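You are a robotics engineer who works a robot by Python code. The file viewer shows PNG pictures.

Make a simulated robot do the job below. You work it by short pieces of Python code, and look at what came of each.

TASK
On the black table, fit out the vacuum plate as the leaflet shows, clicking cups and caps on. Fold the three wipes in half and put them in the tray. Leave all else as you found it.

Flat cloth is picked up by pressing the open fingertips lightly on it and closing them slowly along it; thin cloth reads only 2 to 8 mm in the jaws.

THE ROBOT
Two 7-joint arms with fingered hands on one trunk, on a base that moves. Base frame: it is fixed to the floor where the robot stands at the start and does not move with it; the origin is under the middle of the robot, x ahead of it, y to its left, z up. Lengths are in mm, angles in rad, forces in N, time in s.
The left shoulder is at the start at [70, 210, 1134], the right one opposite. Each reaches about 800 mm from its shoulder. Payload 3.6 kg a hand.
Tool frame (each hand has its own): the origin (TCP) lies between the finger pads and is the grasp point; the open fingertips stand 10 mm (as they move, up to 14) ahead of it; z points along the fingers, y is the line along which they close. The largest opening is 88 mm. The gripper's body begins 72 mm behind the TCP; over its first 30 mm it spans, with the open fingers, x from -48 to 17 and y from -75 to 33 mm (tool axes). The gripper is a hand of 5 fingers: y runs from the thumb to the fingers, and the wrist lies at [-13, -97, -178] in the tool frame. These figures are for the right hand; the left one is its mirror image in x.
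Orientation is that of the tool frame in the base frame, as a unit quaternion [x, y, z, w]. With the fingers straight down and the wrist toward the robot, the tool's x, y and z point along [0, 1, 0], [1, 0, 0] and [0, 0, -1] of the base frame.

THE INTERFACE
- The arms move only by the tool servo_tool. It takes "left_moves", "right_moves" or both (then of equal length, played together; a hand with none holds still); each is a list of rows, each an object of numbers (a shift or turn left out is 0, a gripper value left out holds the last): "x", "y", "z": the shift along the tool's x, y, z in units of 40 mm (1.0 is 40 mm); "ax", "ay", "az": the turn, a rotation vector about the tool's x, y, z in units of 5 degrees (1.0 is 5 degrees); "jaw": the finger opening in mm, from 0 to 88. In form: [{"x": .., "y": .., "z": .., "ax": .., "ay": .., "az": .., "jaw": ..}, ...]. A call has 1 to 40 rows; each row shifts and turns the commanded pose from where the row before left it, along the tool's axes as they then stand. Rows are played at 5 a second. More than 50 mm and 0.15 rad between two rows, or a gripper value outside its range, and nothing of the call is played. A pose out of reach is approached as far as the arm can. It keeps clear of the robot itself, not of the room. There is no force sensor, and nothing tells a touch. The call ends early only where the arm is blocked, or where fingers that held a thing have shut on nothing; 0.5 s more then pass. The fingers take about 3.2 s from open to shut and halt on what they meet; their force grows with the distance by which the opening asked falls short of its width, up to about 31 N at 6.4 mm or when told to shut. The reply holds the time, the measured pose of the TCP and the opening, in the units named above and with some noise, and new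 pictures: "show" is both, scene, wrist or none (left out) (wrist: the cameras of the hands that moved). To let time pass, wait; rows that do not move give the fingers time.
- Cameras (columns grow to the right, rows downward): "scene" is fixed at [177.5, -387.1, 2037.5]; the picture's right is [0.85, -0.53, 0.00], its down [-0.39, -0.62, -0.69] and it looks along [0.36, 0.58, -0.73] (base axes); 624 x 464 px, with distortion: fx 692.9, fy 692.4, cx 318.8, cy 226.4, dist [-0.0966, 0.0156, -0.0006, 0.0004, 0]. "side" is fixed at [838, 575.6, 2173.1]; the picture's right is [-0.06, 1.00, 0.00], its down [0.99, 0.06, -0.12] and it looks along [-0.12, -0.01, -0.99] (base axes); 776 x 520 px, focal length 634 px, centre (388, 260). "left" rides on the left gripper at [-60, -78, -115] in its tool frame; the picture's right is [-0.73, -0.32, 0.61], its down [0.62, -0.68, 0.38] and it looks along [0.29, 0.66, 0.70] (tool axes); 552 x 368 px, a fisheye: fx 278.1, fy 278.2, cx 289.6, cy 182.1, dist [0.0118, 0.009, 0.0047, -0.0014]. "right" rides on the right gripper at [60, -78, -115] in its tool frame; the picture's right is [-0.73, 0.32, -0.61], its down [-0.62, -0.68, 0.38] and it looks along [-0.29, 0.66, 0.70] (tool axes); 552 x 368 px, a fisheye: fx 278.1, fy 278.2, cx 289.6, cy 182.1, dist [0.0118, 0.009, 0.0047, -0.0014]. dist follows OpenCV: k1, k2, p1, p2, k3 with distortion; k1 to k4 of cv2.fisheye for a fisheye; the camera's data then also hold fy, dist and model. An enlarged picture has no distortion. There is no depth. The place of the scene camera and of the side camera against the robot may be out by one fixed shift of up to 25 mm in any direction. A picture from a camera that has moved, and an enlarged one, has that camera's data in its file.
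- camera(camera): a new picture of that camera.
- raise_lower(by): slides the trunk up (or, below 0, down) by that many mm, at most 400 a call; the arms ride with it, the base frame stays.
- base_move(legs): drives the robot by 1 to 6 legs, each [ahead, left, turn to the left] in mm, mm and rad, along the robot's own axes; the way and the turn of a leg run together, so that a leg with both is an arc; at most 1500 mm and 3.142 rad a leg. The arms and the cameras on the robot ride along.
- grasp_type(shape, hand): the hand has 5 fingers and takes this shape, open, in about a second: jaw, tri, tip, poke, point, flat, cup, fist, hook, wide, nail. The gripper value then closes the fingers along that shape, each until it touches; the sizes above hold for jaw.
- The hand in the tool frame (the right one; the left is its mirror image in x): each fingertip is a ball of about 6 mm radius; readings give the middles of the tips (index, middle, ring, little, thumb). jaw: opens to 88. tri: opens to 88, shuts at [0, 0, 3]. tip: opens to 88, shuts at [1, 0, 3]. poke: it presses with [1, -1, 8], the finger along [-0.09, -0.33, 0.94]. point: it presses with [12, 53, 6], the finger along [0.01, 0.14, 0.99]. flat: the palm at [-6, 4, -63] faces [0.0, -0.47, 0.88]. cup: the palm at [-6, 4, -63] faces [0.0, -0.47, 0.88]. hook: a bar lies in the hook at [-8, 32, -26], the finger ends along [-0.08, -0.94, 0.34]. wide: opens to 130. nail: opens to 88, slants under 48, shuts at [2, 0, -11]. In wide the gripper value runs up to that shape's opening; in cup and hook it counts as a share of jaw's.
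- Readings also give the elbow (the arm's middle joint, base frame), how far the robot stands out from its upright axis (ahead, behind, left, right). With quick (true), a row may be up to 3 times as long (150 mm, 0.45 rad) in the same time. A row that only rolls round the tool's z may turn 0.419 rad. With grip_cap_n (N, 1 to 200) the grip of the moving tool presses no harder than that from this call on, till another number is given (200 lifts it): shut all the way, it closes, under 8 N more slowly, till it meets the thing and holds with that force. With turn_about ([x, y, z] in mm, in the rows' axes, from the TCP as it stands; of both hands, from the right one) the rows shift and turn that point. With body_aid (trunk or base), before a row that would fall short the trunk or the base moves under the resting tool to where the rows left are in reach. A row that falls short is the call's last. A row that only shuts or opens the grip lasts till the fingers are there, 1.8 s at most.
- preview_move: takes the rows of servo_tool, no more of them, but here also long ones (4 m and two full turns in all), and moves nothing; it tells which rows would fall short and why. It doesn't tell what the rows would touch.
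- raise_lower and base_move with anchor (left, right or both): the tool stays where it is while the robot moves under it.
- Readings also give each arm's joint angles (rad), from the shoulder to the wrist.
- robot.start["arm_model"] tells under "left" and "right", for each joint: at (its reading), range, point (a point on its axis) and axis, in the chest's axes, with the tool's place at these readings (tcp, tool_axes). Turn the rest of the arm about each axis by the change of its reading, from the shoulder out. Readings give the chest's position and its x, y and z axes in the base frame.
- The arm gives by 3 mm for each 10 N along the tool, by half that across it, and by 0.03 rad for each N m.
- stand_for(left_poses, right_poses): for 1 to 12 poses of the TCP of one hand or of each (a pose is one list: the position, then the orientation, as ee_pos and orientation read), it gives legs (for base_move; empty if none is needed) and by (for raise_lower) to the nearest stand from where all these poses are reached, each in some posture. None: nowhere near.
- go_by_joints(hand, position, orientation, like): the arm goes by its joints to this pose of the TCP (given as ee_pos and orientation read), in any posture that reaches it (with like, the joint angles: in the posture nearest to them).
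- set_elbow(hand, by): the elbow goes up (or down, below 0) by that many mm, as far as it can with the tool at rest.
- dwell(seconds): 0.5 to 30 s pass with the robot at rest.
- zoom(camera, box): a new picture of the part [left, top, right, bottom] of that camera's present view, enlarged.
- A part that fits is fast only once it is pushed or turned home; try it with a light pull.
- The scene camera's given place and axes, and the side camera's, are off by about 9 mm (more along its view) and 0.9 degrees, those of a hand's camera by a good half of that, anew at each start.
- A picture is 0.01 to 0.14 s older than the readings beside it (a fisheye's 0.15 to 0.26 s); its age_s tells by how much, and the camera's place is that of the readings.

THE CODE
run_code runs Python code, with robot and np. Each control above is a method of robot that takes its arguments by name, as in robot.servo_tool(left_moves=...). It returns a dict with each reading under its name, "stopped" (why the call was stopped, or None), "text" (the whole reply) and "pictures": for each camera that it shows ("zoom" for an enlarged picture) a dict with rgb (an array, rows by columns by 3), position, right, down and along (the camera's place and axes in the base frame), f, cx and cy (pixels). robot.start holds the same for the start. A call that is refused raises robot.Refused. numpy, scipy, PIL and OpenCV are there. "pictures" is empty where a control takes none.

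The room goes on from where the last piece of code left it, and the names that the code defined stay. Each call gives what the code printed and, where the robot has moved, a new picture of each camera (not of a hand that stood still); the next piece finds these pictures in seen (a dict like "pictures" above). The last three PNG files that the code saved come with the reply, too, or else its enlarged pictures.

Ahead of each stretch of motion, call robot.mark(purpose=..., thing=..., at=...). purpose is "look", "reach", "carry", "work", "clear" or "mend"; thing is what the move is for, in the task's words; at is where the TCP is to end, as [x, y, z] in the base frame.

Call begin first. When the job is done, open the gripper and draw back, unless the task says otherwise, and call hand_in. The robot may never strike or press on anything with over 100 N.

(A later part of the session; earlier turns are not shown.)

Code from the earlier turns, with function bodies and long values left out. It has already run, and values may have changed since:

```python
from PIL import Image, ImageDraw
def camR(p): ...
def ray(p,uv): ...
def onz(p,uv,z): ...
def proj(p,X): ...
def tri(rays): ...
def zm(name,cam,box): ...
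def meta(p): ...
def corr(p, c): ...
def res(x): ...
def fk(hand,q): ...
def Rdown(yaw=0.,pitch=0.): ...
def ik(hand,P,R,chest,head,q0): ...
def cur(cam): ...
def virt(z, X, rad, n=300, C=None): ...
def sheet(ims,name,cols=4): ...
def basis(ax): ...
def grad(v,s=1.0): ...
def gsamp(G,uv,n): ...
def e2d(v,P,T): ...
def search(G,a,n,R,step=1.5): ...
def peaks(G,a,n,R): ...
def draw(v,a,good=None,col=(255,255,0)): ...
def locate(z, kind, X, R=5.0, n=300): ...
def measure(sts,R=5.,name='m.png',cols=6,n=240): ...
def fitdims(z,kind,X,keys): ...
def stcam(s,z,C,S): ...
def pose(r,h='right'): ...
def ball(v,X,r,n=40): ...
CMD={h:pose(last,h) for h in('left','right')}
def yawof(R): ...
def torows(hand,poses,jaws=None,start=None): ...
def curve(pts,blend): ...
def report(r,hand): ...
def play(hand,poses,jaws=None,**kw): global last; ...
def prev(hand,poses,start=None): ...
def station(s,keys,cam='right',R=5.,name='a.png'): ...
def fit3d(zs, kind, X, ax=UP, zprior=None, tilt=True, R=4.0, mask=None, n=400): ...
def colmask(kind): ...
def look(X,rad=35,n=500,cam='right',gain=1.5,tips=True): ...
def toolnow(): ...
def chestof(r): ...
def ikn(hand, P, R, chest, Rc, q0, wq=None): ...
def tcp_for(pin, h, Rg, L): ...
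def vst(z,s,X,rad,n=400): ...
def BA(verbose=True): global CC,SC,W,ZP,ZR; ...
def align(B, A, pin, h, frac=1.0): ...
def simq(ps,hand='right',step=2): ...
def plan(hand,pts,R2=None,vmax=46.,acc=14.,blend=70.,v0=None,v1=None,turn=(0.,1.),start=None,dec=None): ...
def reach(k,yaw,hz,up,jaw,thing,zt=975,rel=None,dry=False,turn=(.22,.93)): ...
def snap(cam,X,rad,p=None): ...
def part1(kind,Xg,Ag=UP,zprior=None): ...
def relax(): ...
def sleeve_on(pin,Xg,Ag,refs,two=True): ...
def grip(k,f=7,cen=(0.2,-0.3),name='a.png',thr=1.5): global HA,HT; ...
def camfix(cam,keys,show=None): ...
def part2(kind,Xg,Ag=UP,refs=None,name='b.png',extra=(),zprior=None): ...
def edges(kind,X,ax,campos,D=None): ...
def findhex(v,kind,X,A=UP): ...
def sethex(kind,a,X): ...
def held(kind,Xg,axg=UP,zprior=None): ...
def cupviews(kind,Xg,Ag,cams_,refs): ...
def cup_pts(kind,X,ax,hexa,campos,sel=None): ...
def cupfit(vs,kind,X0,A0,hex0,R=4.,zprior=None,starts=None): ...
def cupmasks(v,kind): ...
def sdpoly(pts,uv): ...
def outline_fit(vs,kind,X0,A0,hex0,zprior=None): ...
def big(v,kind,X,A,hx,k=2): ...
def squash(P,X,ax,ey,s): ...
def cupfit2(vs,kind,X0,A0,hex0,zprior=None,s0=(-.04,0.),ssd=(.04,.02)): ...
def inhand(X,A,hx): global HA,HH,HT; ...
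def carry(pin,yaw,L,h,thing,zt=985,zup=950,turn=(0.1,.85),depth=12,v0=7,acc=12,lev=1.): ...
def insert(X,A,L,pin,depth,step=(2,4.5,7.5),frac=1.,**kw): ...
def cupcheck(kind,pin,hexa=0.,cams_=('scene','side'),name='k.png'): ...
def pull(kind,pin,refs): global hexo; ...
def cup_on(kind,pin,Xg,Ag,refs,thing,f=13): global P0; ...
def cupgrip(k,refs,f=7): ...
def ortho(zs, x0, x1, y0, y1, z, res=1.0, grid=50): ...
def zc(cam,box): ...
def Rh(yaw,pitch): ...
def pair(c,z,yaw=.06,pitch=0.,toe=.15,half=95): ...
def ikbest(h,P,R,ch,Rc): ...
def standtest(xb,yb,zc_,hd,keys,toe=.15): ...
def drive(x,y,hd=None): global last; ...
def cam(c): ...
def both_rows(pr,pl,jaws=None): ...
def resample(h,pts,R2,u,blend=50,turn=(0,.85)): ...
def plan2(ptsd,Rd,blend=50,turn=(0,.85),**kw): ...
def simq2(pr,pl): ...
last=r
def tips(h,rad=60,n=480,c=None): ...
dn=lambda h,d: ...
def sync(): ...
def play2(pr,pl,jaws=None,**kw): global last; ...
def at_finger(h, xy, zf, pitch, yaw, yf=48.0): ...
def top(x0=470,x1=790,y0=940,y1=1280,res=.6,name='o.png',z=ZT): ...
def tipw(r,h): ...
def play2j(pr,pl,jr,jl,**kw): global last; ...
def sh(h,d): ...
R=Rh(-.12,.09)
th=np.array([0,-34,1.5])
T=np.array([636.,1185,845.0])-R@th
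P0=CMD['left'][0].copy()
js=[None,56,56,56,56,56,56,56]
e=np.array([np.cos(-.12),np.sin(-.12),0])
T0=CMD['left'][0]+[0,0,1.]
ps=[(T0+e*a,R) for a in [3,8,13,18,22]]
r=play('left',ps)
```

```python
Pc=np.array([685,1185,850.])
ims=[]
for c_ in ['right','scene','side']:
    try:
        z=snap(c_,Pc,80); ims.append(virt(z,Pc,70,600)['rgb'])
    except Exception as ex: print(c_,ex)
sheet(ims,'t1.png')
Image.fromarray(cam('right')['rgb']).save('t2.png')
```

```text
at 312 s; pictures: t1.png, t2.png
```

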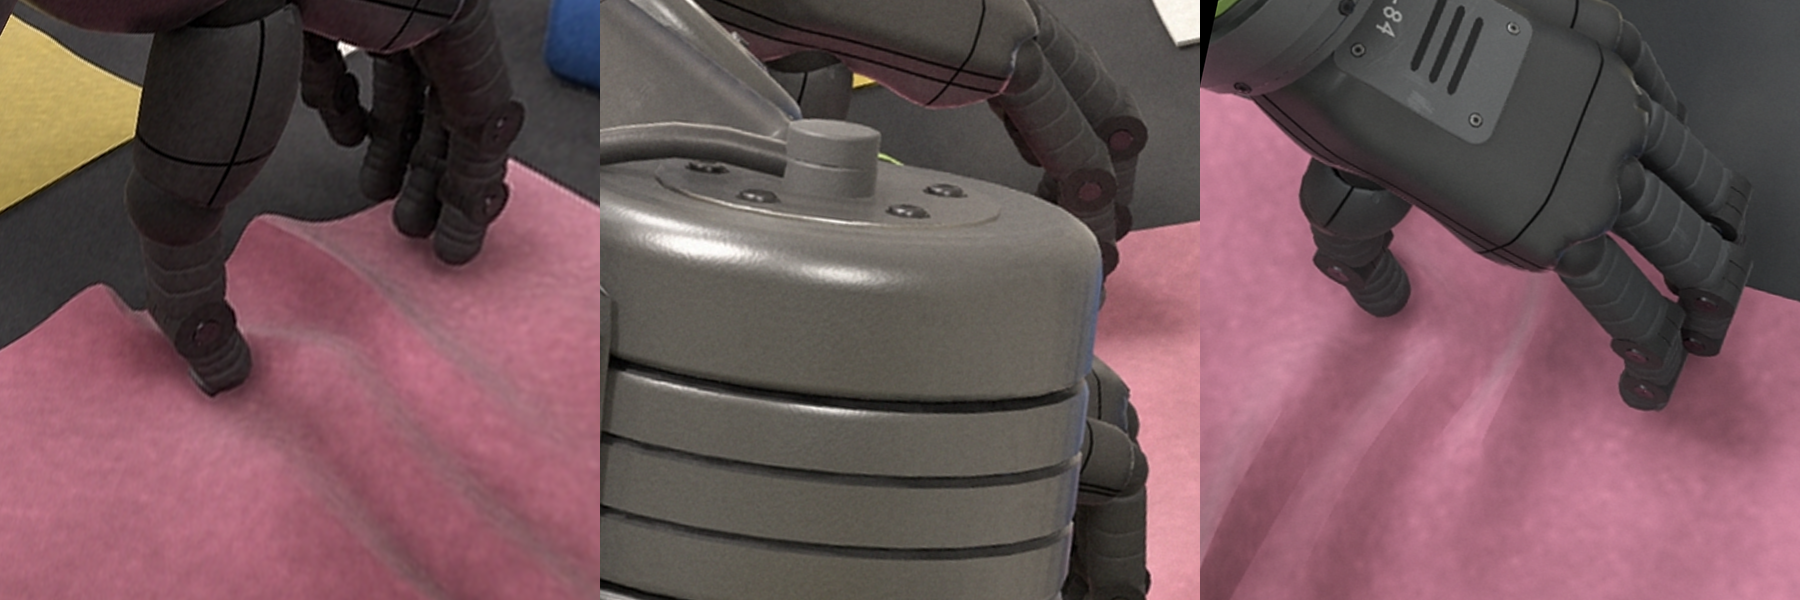

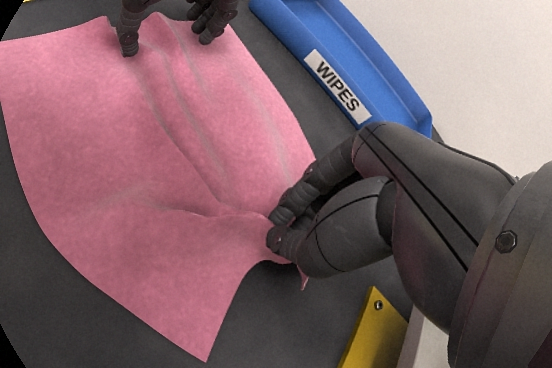

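```python
robot.mark(purpose='work',thing='pink wipe',at=[680,1180,849])
T0=CMD['left'][0].copy()
ps=[(T0-e*12*a+np.array([0,0,-1.5*a]),R) for a in np.linspace(.1,1,10)]+[(T0-e*12+np.array([0,0,-1.5]),R)]*2
r=play('left',ps,0)
print(r['left_fingertips']); print(tipw(r,'left'))
top(460,820,930,1280,.6,'t0.png')
Pc=np.array([685,1185,850.])
sheet([tips('left',70,600),virt(snap('right',Pc,80),Pc,70,600)['rgb']],'t1.png')
```

```text
t=315.5 left at [ 681.3 1178.5  852.7] off [ 1.89 -1.27  3.65] turn off deg [ 0.12 -0.7  -0.26] grip 0.0 stopped None
[[-5.2, 4.3, 3.6], [9.3, -0.8, 3.7], [23.3, -2.4, 0.1], [36.1, 35.1, -10.6], [0.7, -4.3, 3.1]]
[[ 685.3 1172.8  849.5]
 [ 682.  1187.8  849. ]
 [ 681.8 1201.9  852.4]
 [ 719.4 1210.1  866.9]
 [ 677.5 1179.7  849.2]]
at 317 s; pictures: scene, left, side, t0.png, t1.png
```

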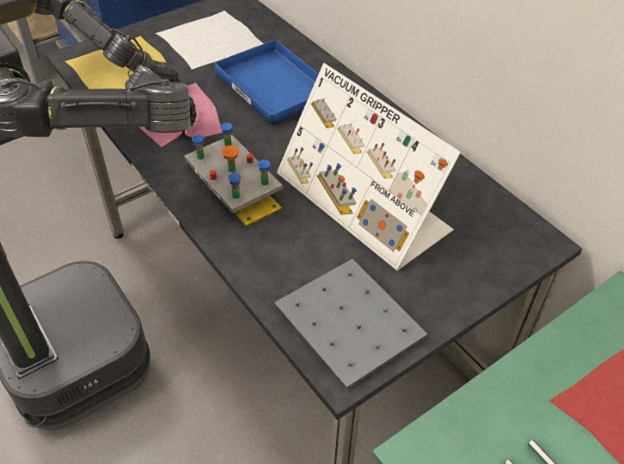

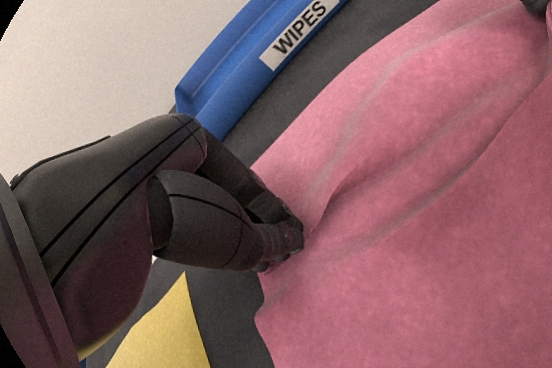

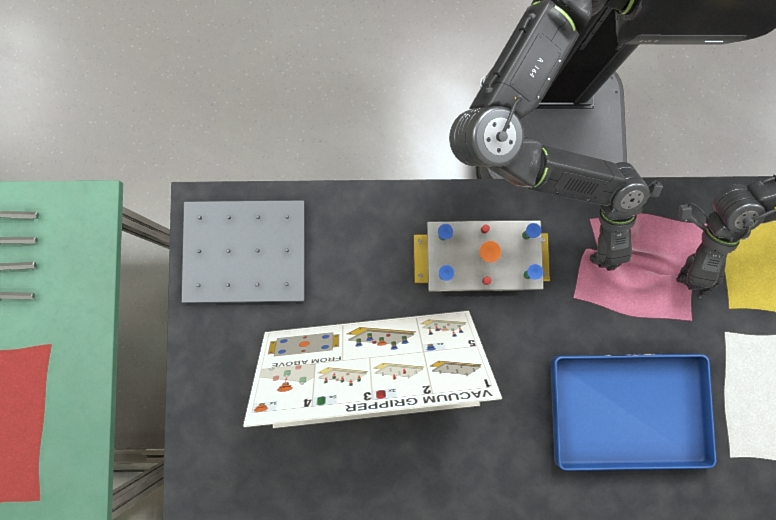

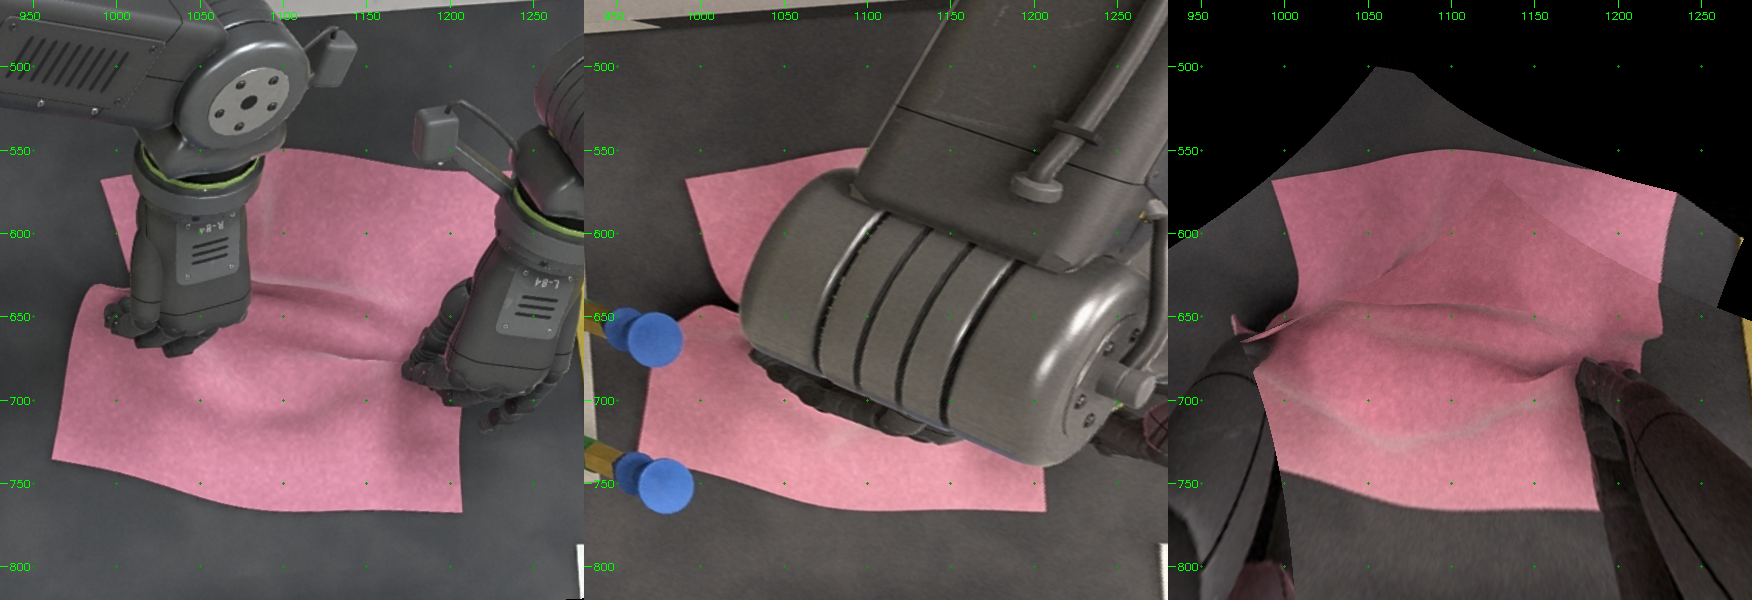

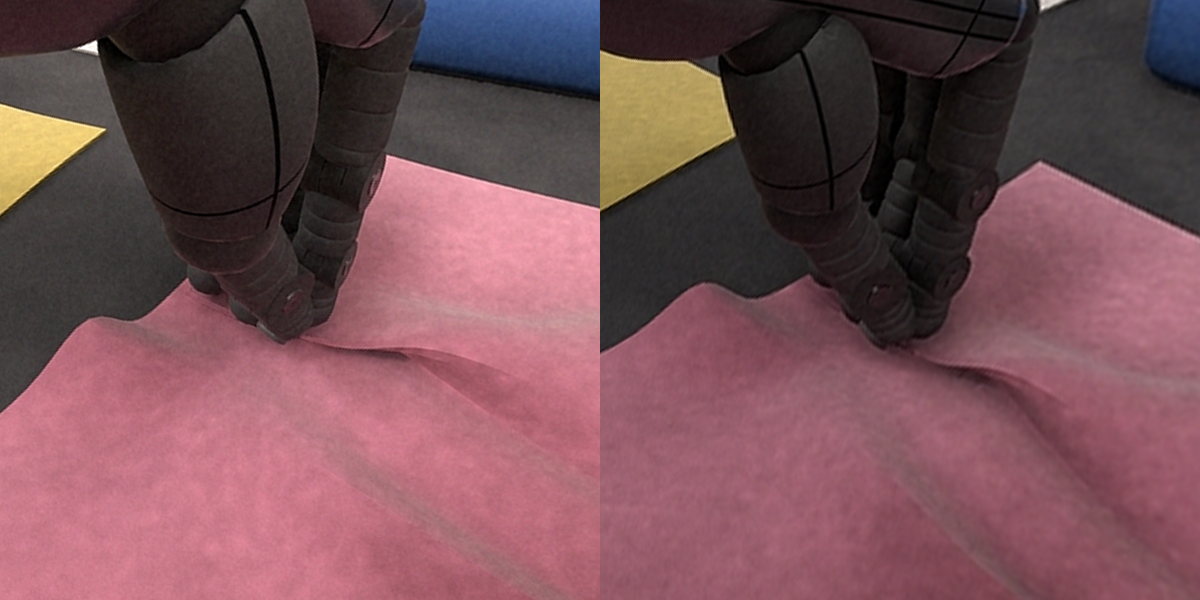

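```python
robot.mark(purpose='mend',thing='pink wipe',at=[572,1194,847])
R=Rh(-.12,-.02); P0=CMD['left'][0].copy()
ps=plan('left',[P0+[0,0,18],np.array([622,1188,868.]),np.array([618,1189,846.2])],R,vmax=22,acc=9,v1=3,dec=5,blend=14)
T0=ps[-1][0]; ps.append((T0,R))
for a in [3,10,20,31,40,46,48]: ps.append((T0+np.array([-a,.06*a,0]),R))
r=play('left',ps)
print(tipw(r,'left'))
top(460,820,930,1280,.6,'t0.png')
```

```text
t=320.7 left at [ 573.4 1191.5  850.6] off [ 3.4  -0.38  4.4 ] turn off deg [-0.04 -0.9  -0.1 ] grip 0.0 stopped None
[[ 575.5 1184.9  847.5]
 [ 573.1 1200.2  847.4]
 [ 573.8 1214.9  850.5]
 [ 611.4 1223.8  860.6]
 [ 573.  1192.3  848.7]]
at 321 s; pictures: scene, left, side, t0.png
```

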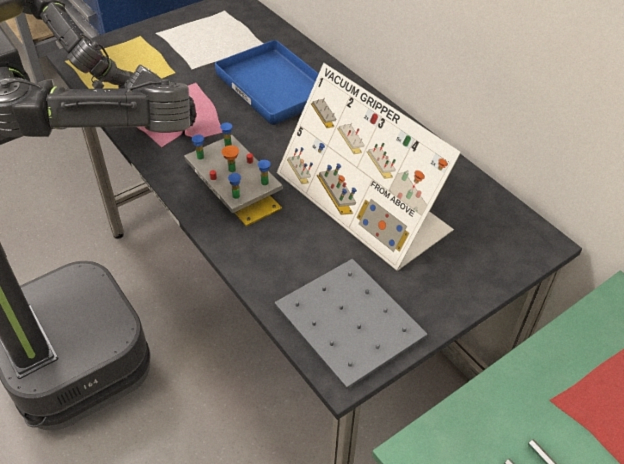

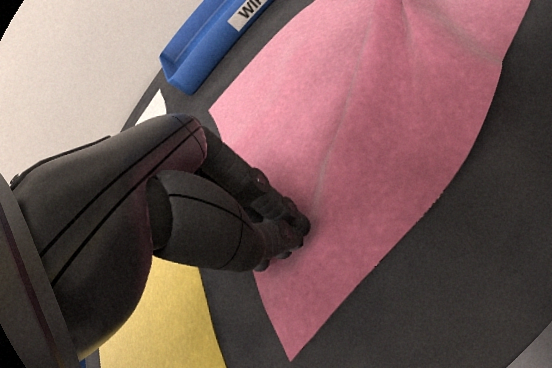

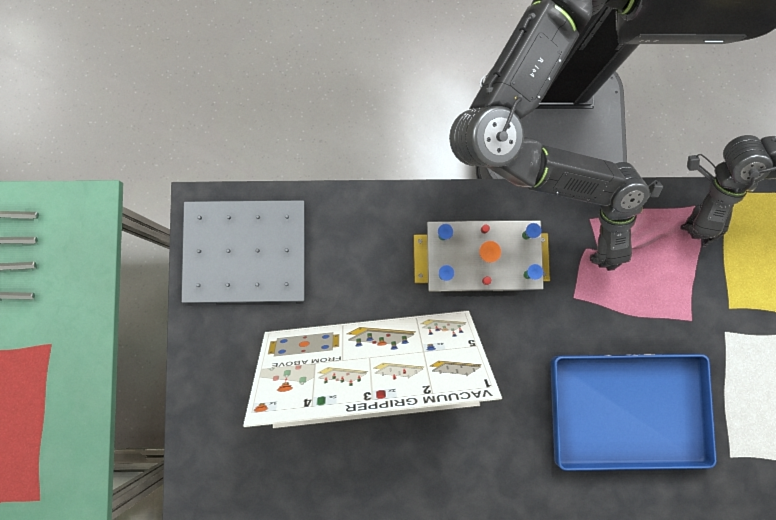

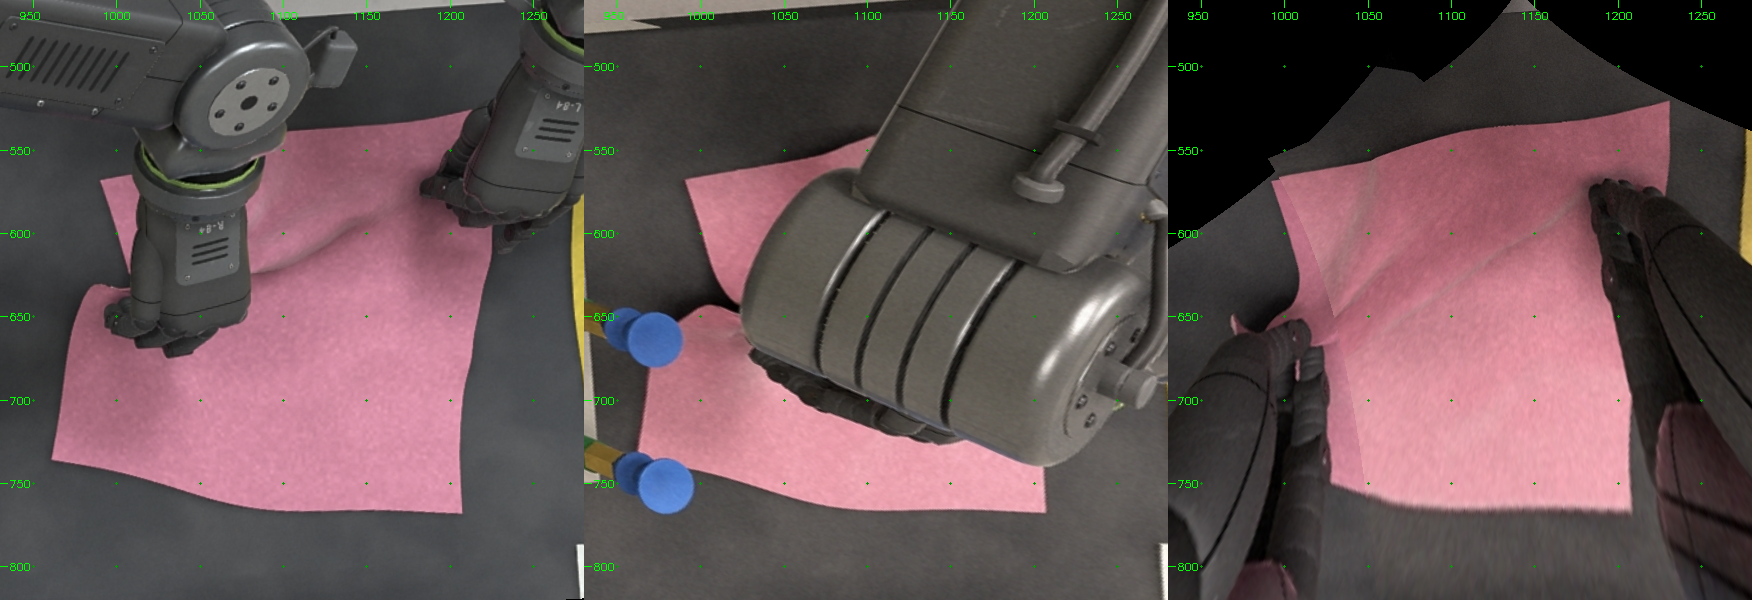

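```python
robot.mark(purpose='reach',thing='pink wipe',at=[684,1181,850])
R=Rh(-.10,.06); th=np.array([0,-41,2.]); T=np.array([631.,1186,845.6])-R@th; print(T)
P0=CMD['left'][0].copy(); e=np.array([np.cos(-.10),np.sin(-.10),0])
ps=plan('left',[P0+[2,0,22],T+[-4,0,22],T],R,vmax=20,acc=8,v1=3,dec=4,blend=14)
n=len(ps); ps+=[(T,R)]+[(T+e*a,R) for a in [3,8,12]]
r=play('left',ps,[None]+[70]*(len(ps)-1))
print(n,r['left_fingertips']); print(tipw(r,'left'))
top(460,820,930,1280,.6,'t0.png')
def look2(h,Pc,name='t1.png'):
    o='right' if h=='left' else 'left'; Pc=np.array(Pc,float)
    sheet([virt(snap(c_,Pc,80),Pc,70,600)['rgb'] for c_ in (h,o,'side')],name)
look2('left',[665,1185,850])
```

```text
[ 671.6  1181.93  850.05]
t=323.9 left at [ 684.8 1179.9  853.6] off [ 1.26 -0.83  3.55] turn off deg [ 0.16 -0.46 -0.26] grip 75.0 stopped None
10 [[-4.9, 39.8, 5.3], [10.2, 40.5, 4.1], [23.0, 40.8, 0.0], [36.3, 42.0, -14.1], [0.1, -42.0, 2.4]]
[[ 724.1 1170.9  851. ]
 [ 726.3 1185.8  852.3]
 [ 727.7 1198.5  856.4]
 [ 729.3 1211.7  870.6]
 [ 643.3 1184.4  848.4]]
at 324 s; pictures: scene, left, side, t0.png, t1.png
```

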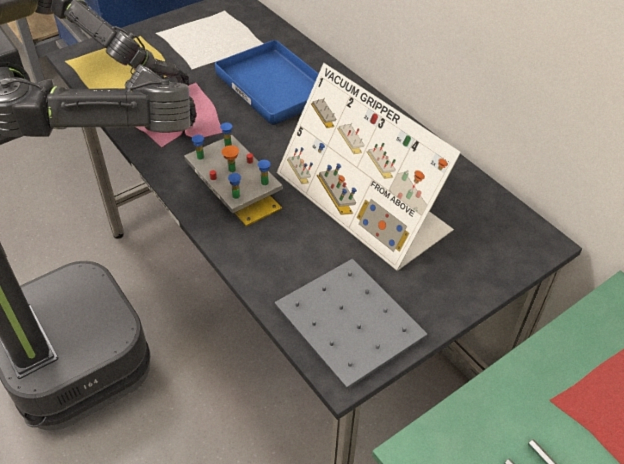

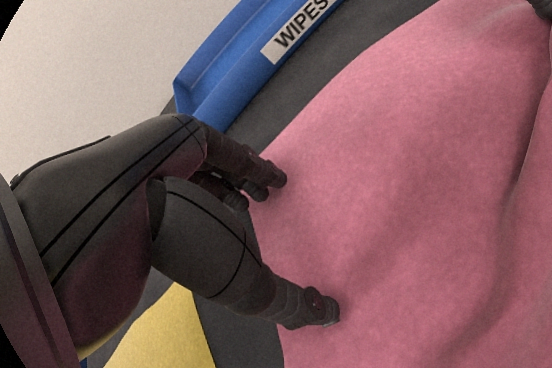

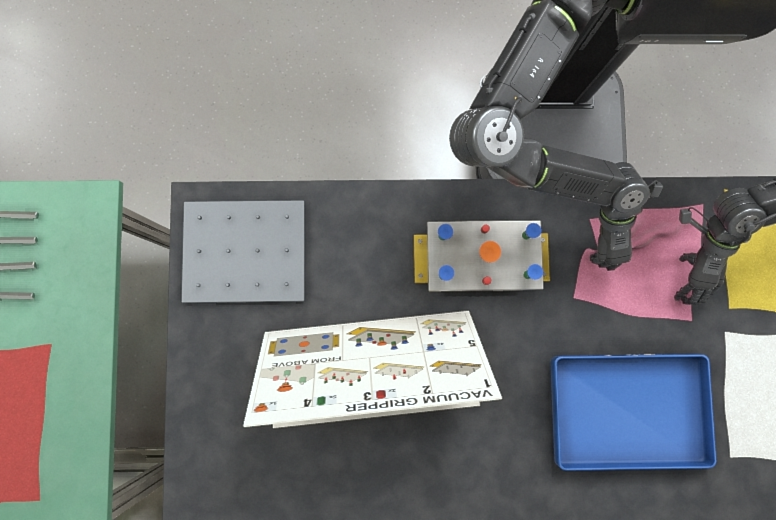

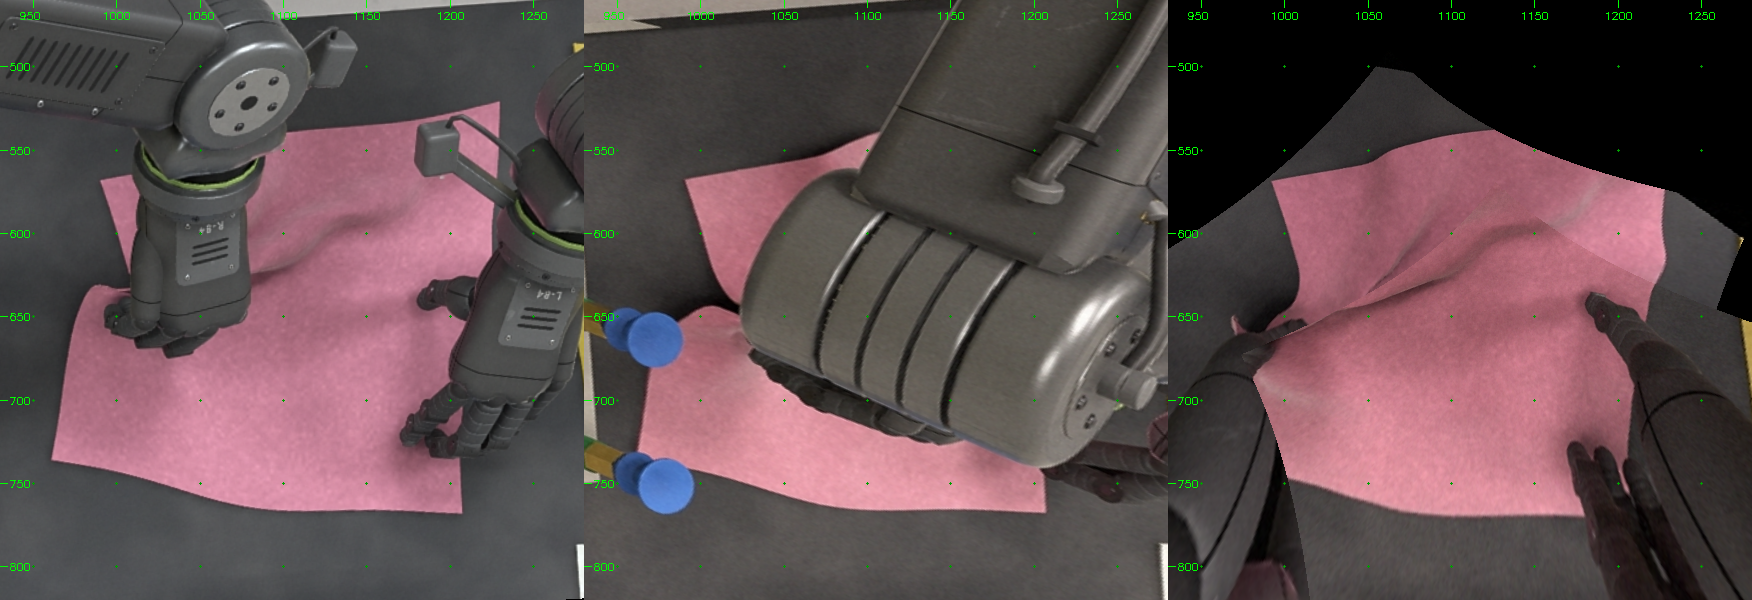

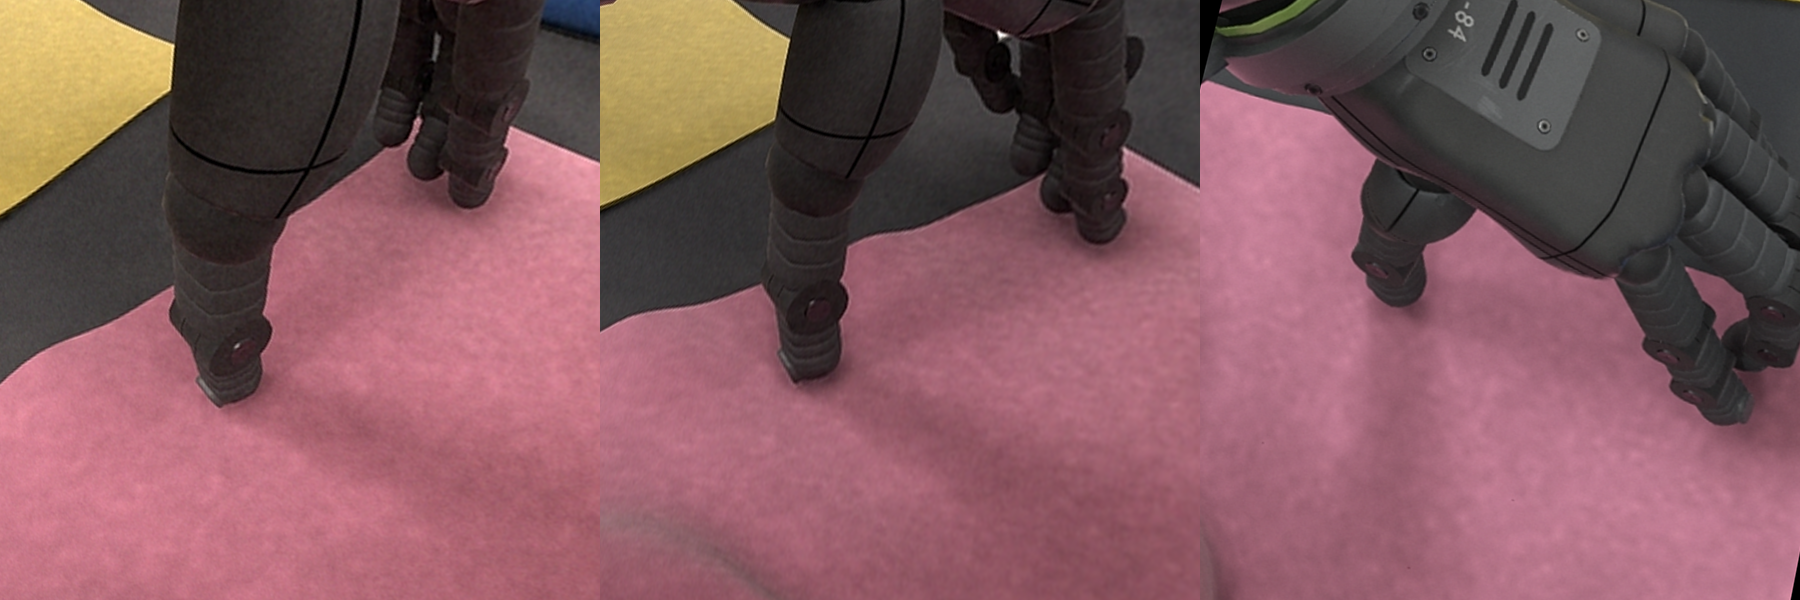

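```python
robot.mark(purpose='work',thing='pink wipe',at=[684,1181,850])
P0=CMD['left'][0].copy(); T=P0-e*15
ps=[(P0+[0,0,6],R),(P0-e*7+[0,0,9],R),(T+[0,0,8],R),(T+[0,0,3],R),(T,R),(T,R)]+[(T+e*a,R) for a in [3,8,12]]
r=play('left',ps)
print(r['left_fingertips']); print(tipw(r,'left'))
top(460,820,930,1280,.6,'t0.png')
look2('left',[665,1185,850])
```

```text
t=326.1 left at [ 682.2 1180.3  854.1] off [ 1.64 -0.73  4.05] turn off deg [ 0.15 -0.63 -0.26] grip 75.0 stopped None
[[-4.9, 39.8, 5.3], [10.2, 40.5, 4.1], [23.0, 40.8, 0.0], [36.3, 42.0, -14.1], [0.1, -42.0, 2.4]]
[[ 721.5 1171.3  851.6]
 [ 723.7 1186.2  852.9]
 [ 725.1 1198.9  857.1]
 [ 726.7 1212.1  871.3]
 [ 640.7 1184.8  848.7]]
at 326 s; pictures: scene, side, t0.png, t1.png
```

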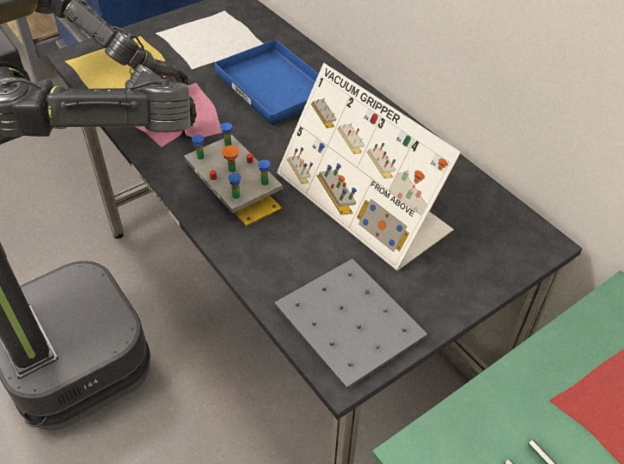

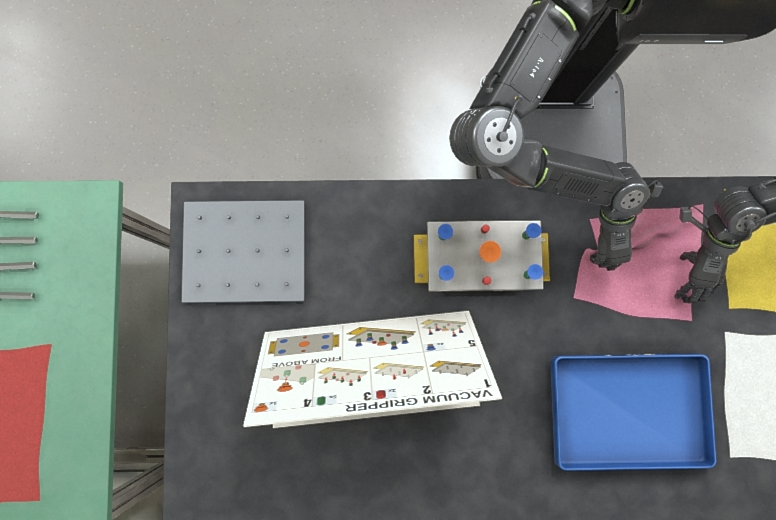

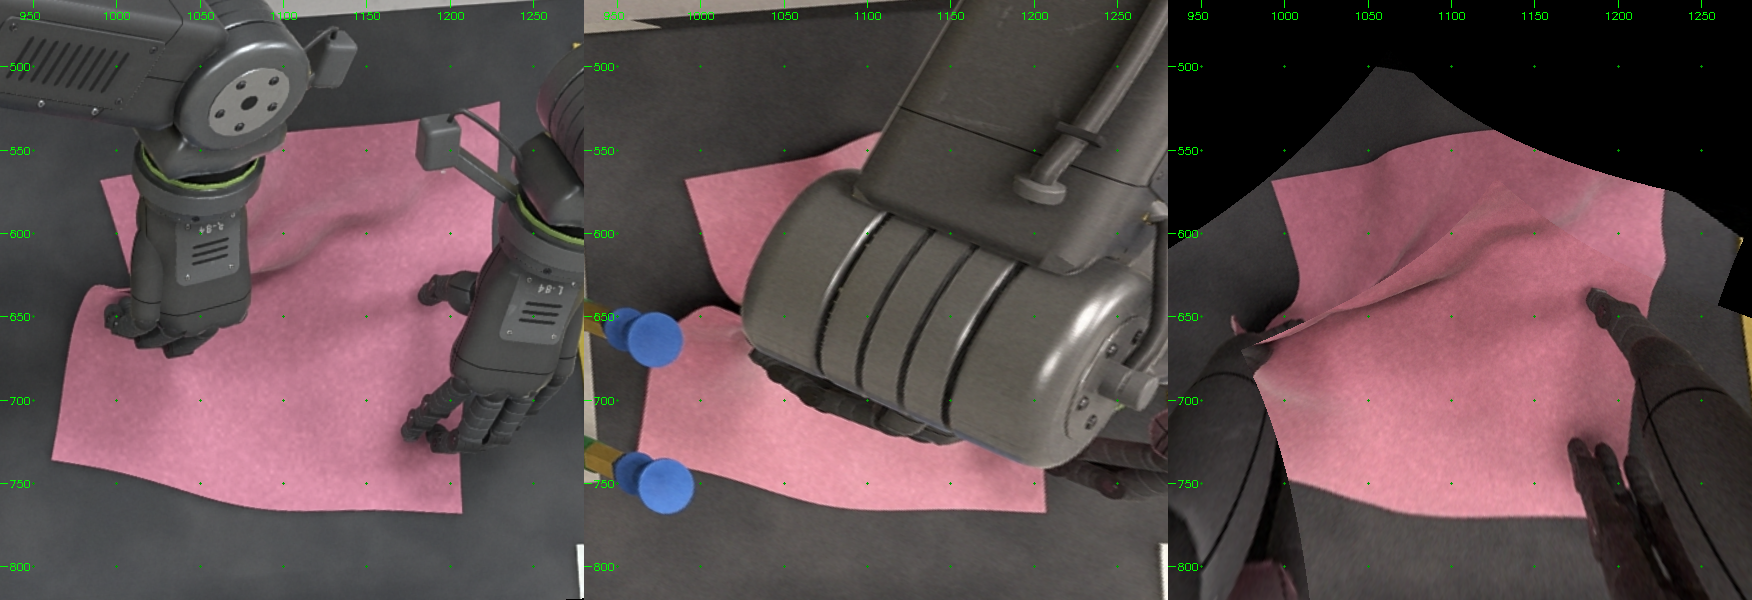

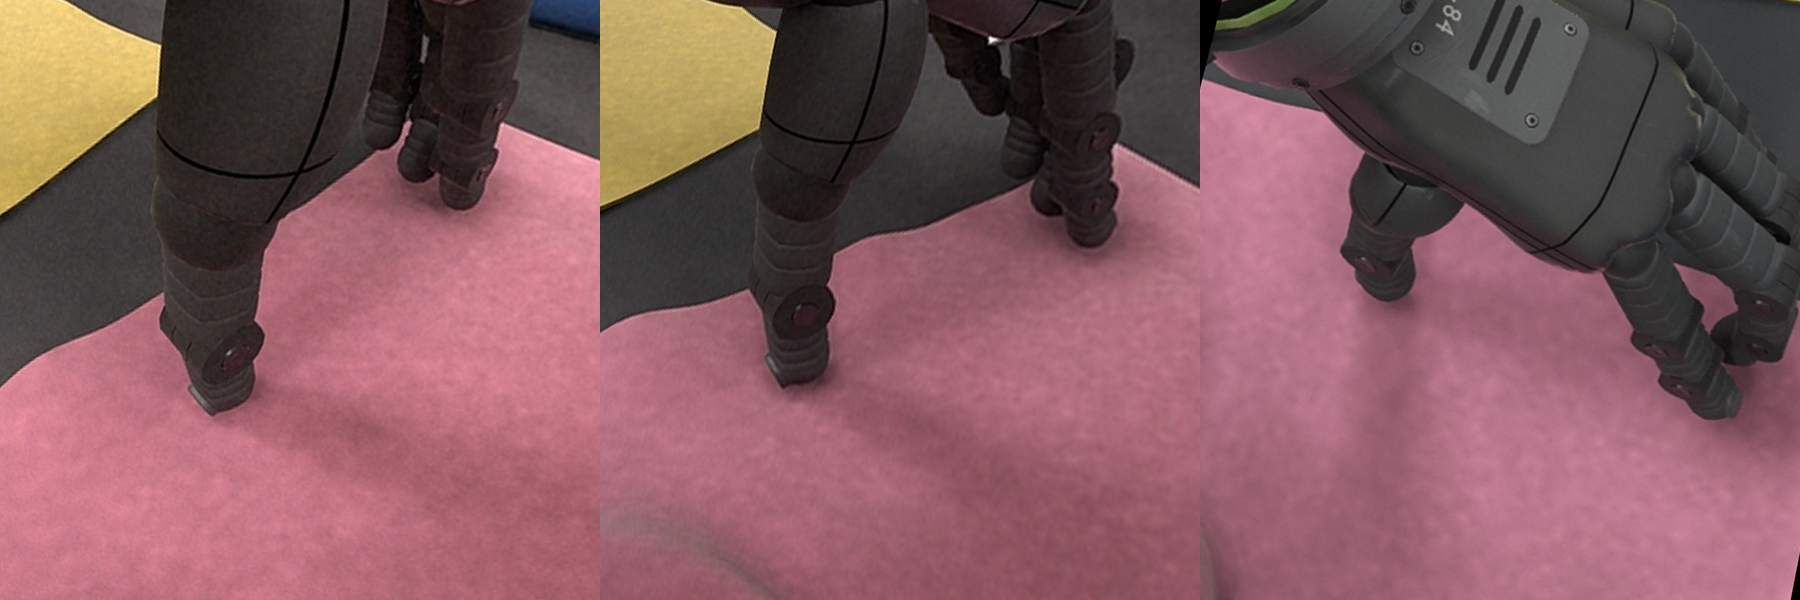

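```python
ims=[]
for Pc in ([638,1185,848.],[722,1172,850.]):
    Pc=np.array(Pc)
    for c_ in ('left','right'): ims.append(virt(snap(c_,Pc,26),Pc,20,480)['rgb'])
sheet(ims,'t1.png',4)
print(last['left_fingertips'], last['left_joint angles'])
```

```text
[[-4.9, 39.8, 5.3], [10.2, 40.5, 4.1], [23.0, 40.8, 0.0], [36.3, 42.0, -14.1], [0.1, -42.0, 2.4]] [1.293, 0.644, -1.751, 1.881, 0.508, -1.096, 1.405]
at 326 s; pictures: t1.png
```

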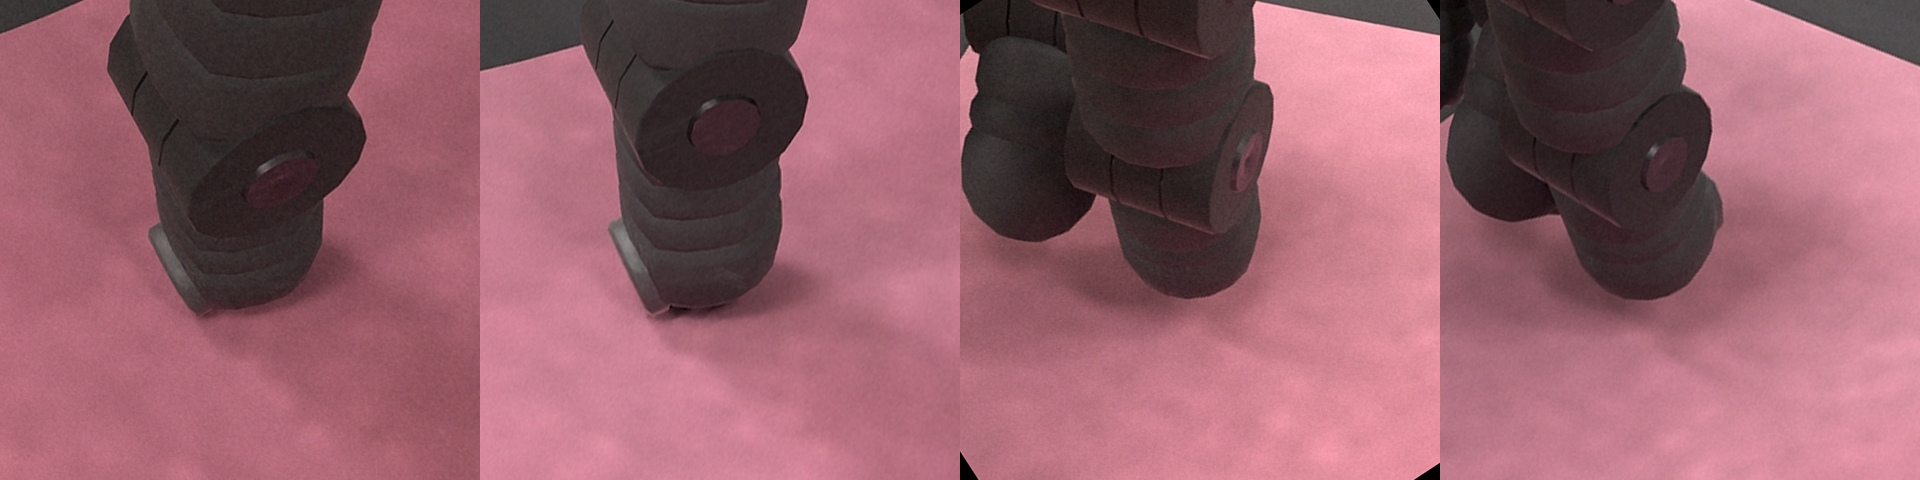

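```python
robot.mark(purpose='work',thing='pink wipe',at=[626,1186,849])
R=Rh(-.10,-.07); fg=np.array([0,36,3.]); T=np.array([673.,1182,844.2])-R@fg; print(T)
P0=CMD['left'][0].copy()
ps=plan('left',[P0+[-2,0,14],T+[2,0,16],T],R,vmax=16,acc=7,v1=3,dec=4,blend=10)
n=len(ps); ps+=[(T,R)]+[(T-e*a,R) for a in [3,8,12]]
r=play('left',ps,60)
print(n,r['left_fingertips']); print(tipw(r,'left'))
top(460,820,930,1280,.6,'t0.png')
look2('left',[640,1185,850])
```

```text
[ 637.48 1185.56  849.71]
t=328.9 left at [ 627.1 1186.6  852.8] off [ 1.56 -0.16  3.09] turn off deg [-0.24 -0.59 -0.26] grip 60.7 stopped None
7 [[-4.7, 36.5, 4.1], [9.0, 35.2, 3.1], [22.8, 36.3, 0.5], [35.8, 38.3, -10.5], [0.6, -36.5, 3.0]]
[[ 662.6 1178.1  846.6]
 [ 662.8 1191.9  847.6]
 [ 665.5 1205.5  850.1]
 [ 669.5 1218.2  860.9]
 [ 590.7 1191.   852. ]]
at 329 s; pictures: scene, left, side, t0.png, t1.png
```

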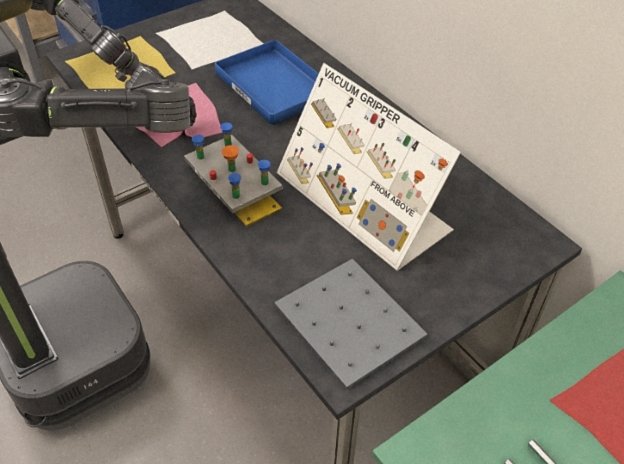

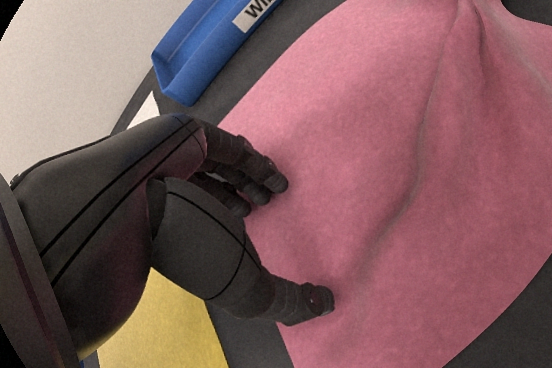

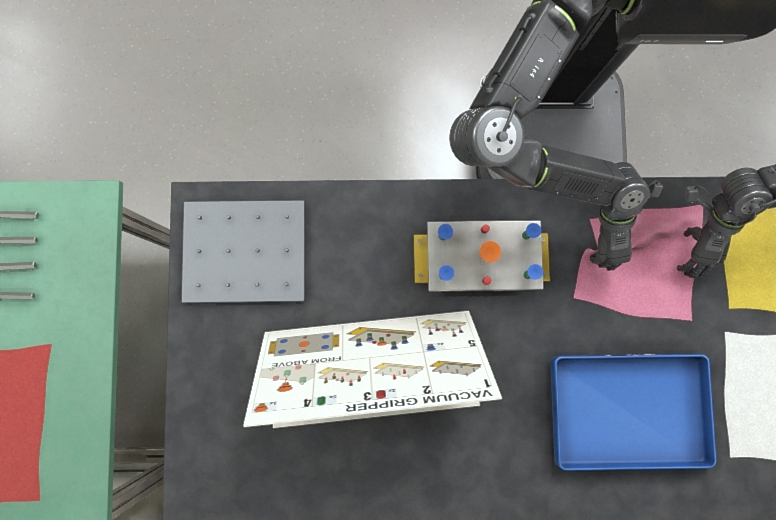

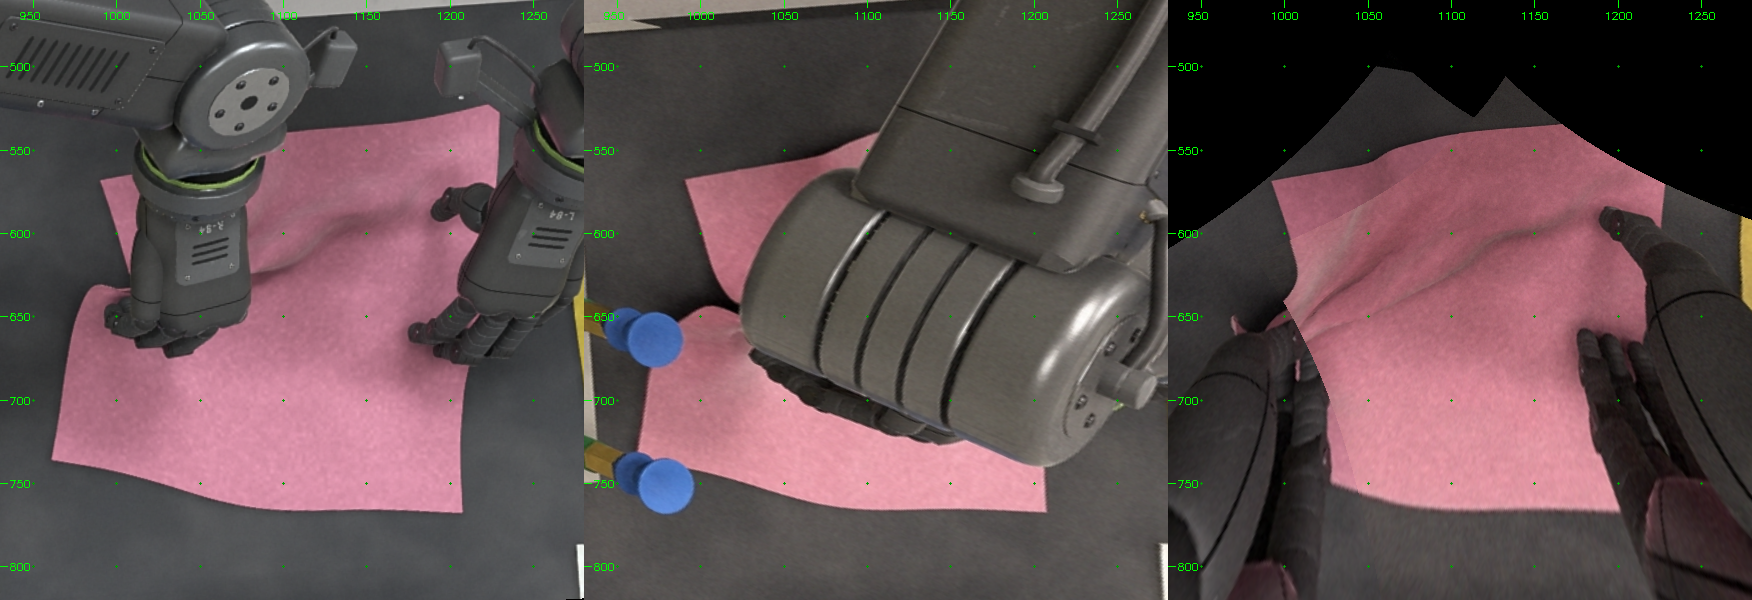

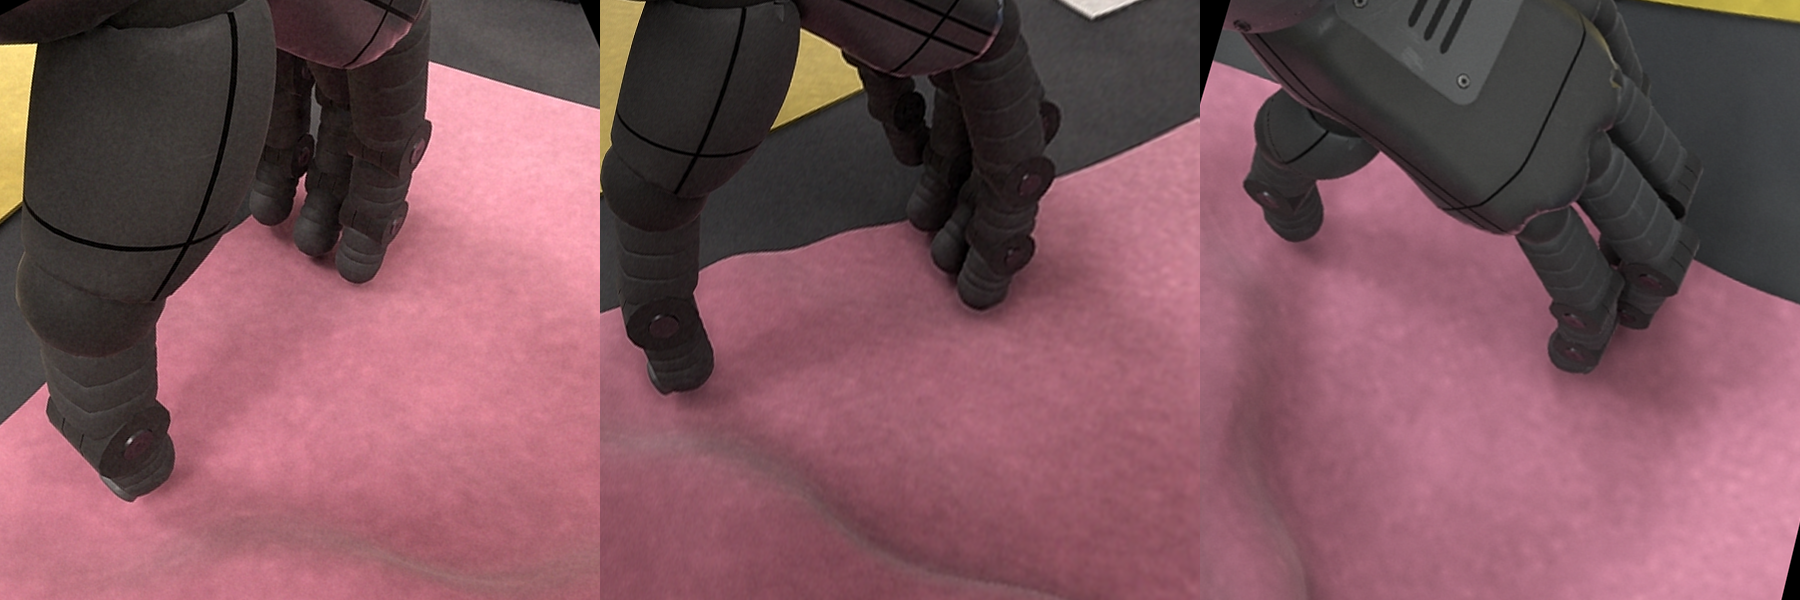

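```python
print(last['clock'],last['left_ee_pos'],last['right_grip_width'],CMD['left'][0])
P0=CMD['left'][0].copy()+[0,0,-2.]; R=CMD['left'][1]
ps=[(P0,R)]+[(P0-e*a,R) for a in [1.5,3,5,7,9,11,12]]
r=play('left',ps)
print(r['left_fingertips']); print(tipw(r,'left'))
top(460,820,930,1280,.6,'t0.png')
look2('left',[630,1185,850])
```

```text
328.9 [627.1, 1186.6, 852.8] 4.4 [ 625.54 1186.76  849.71]
t=331.0 left at [ 616.6 1188.1  852.7] off [3.   0.14 4.99] turn off deg [-0.25 -0.91 -0.1 ] grip 58.7 stopped None
[[-4.9, 35.4, 4.0], [10.3, 36.2, 3.1], [22.8, 36.3, 0.5], [35.8, 38.3, -10.5], [-0.3, -36.5, 3.2]]
[[ 651.1 1179.6  846.8]
 [ 653.4 1194.7  847.6]
 [ 655.  1207.1  850.2]
 [ 658.8 1219.8  861. ]
 [ 580.1 1191.5  851.5]]
at 331 s; pictures: scene, left, side, t0.png, t1.png
```

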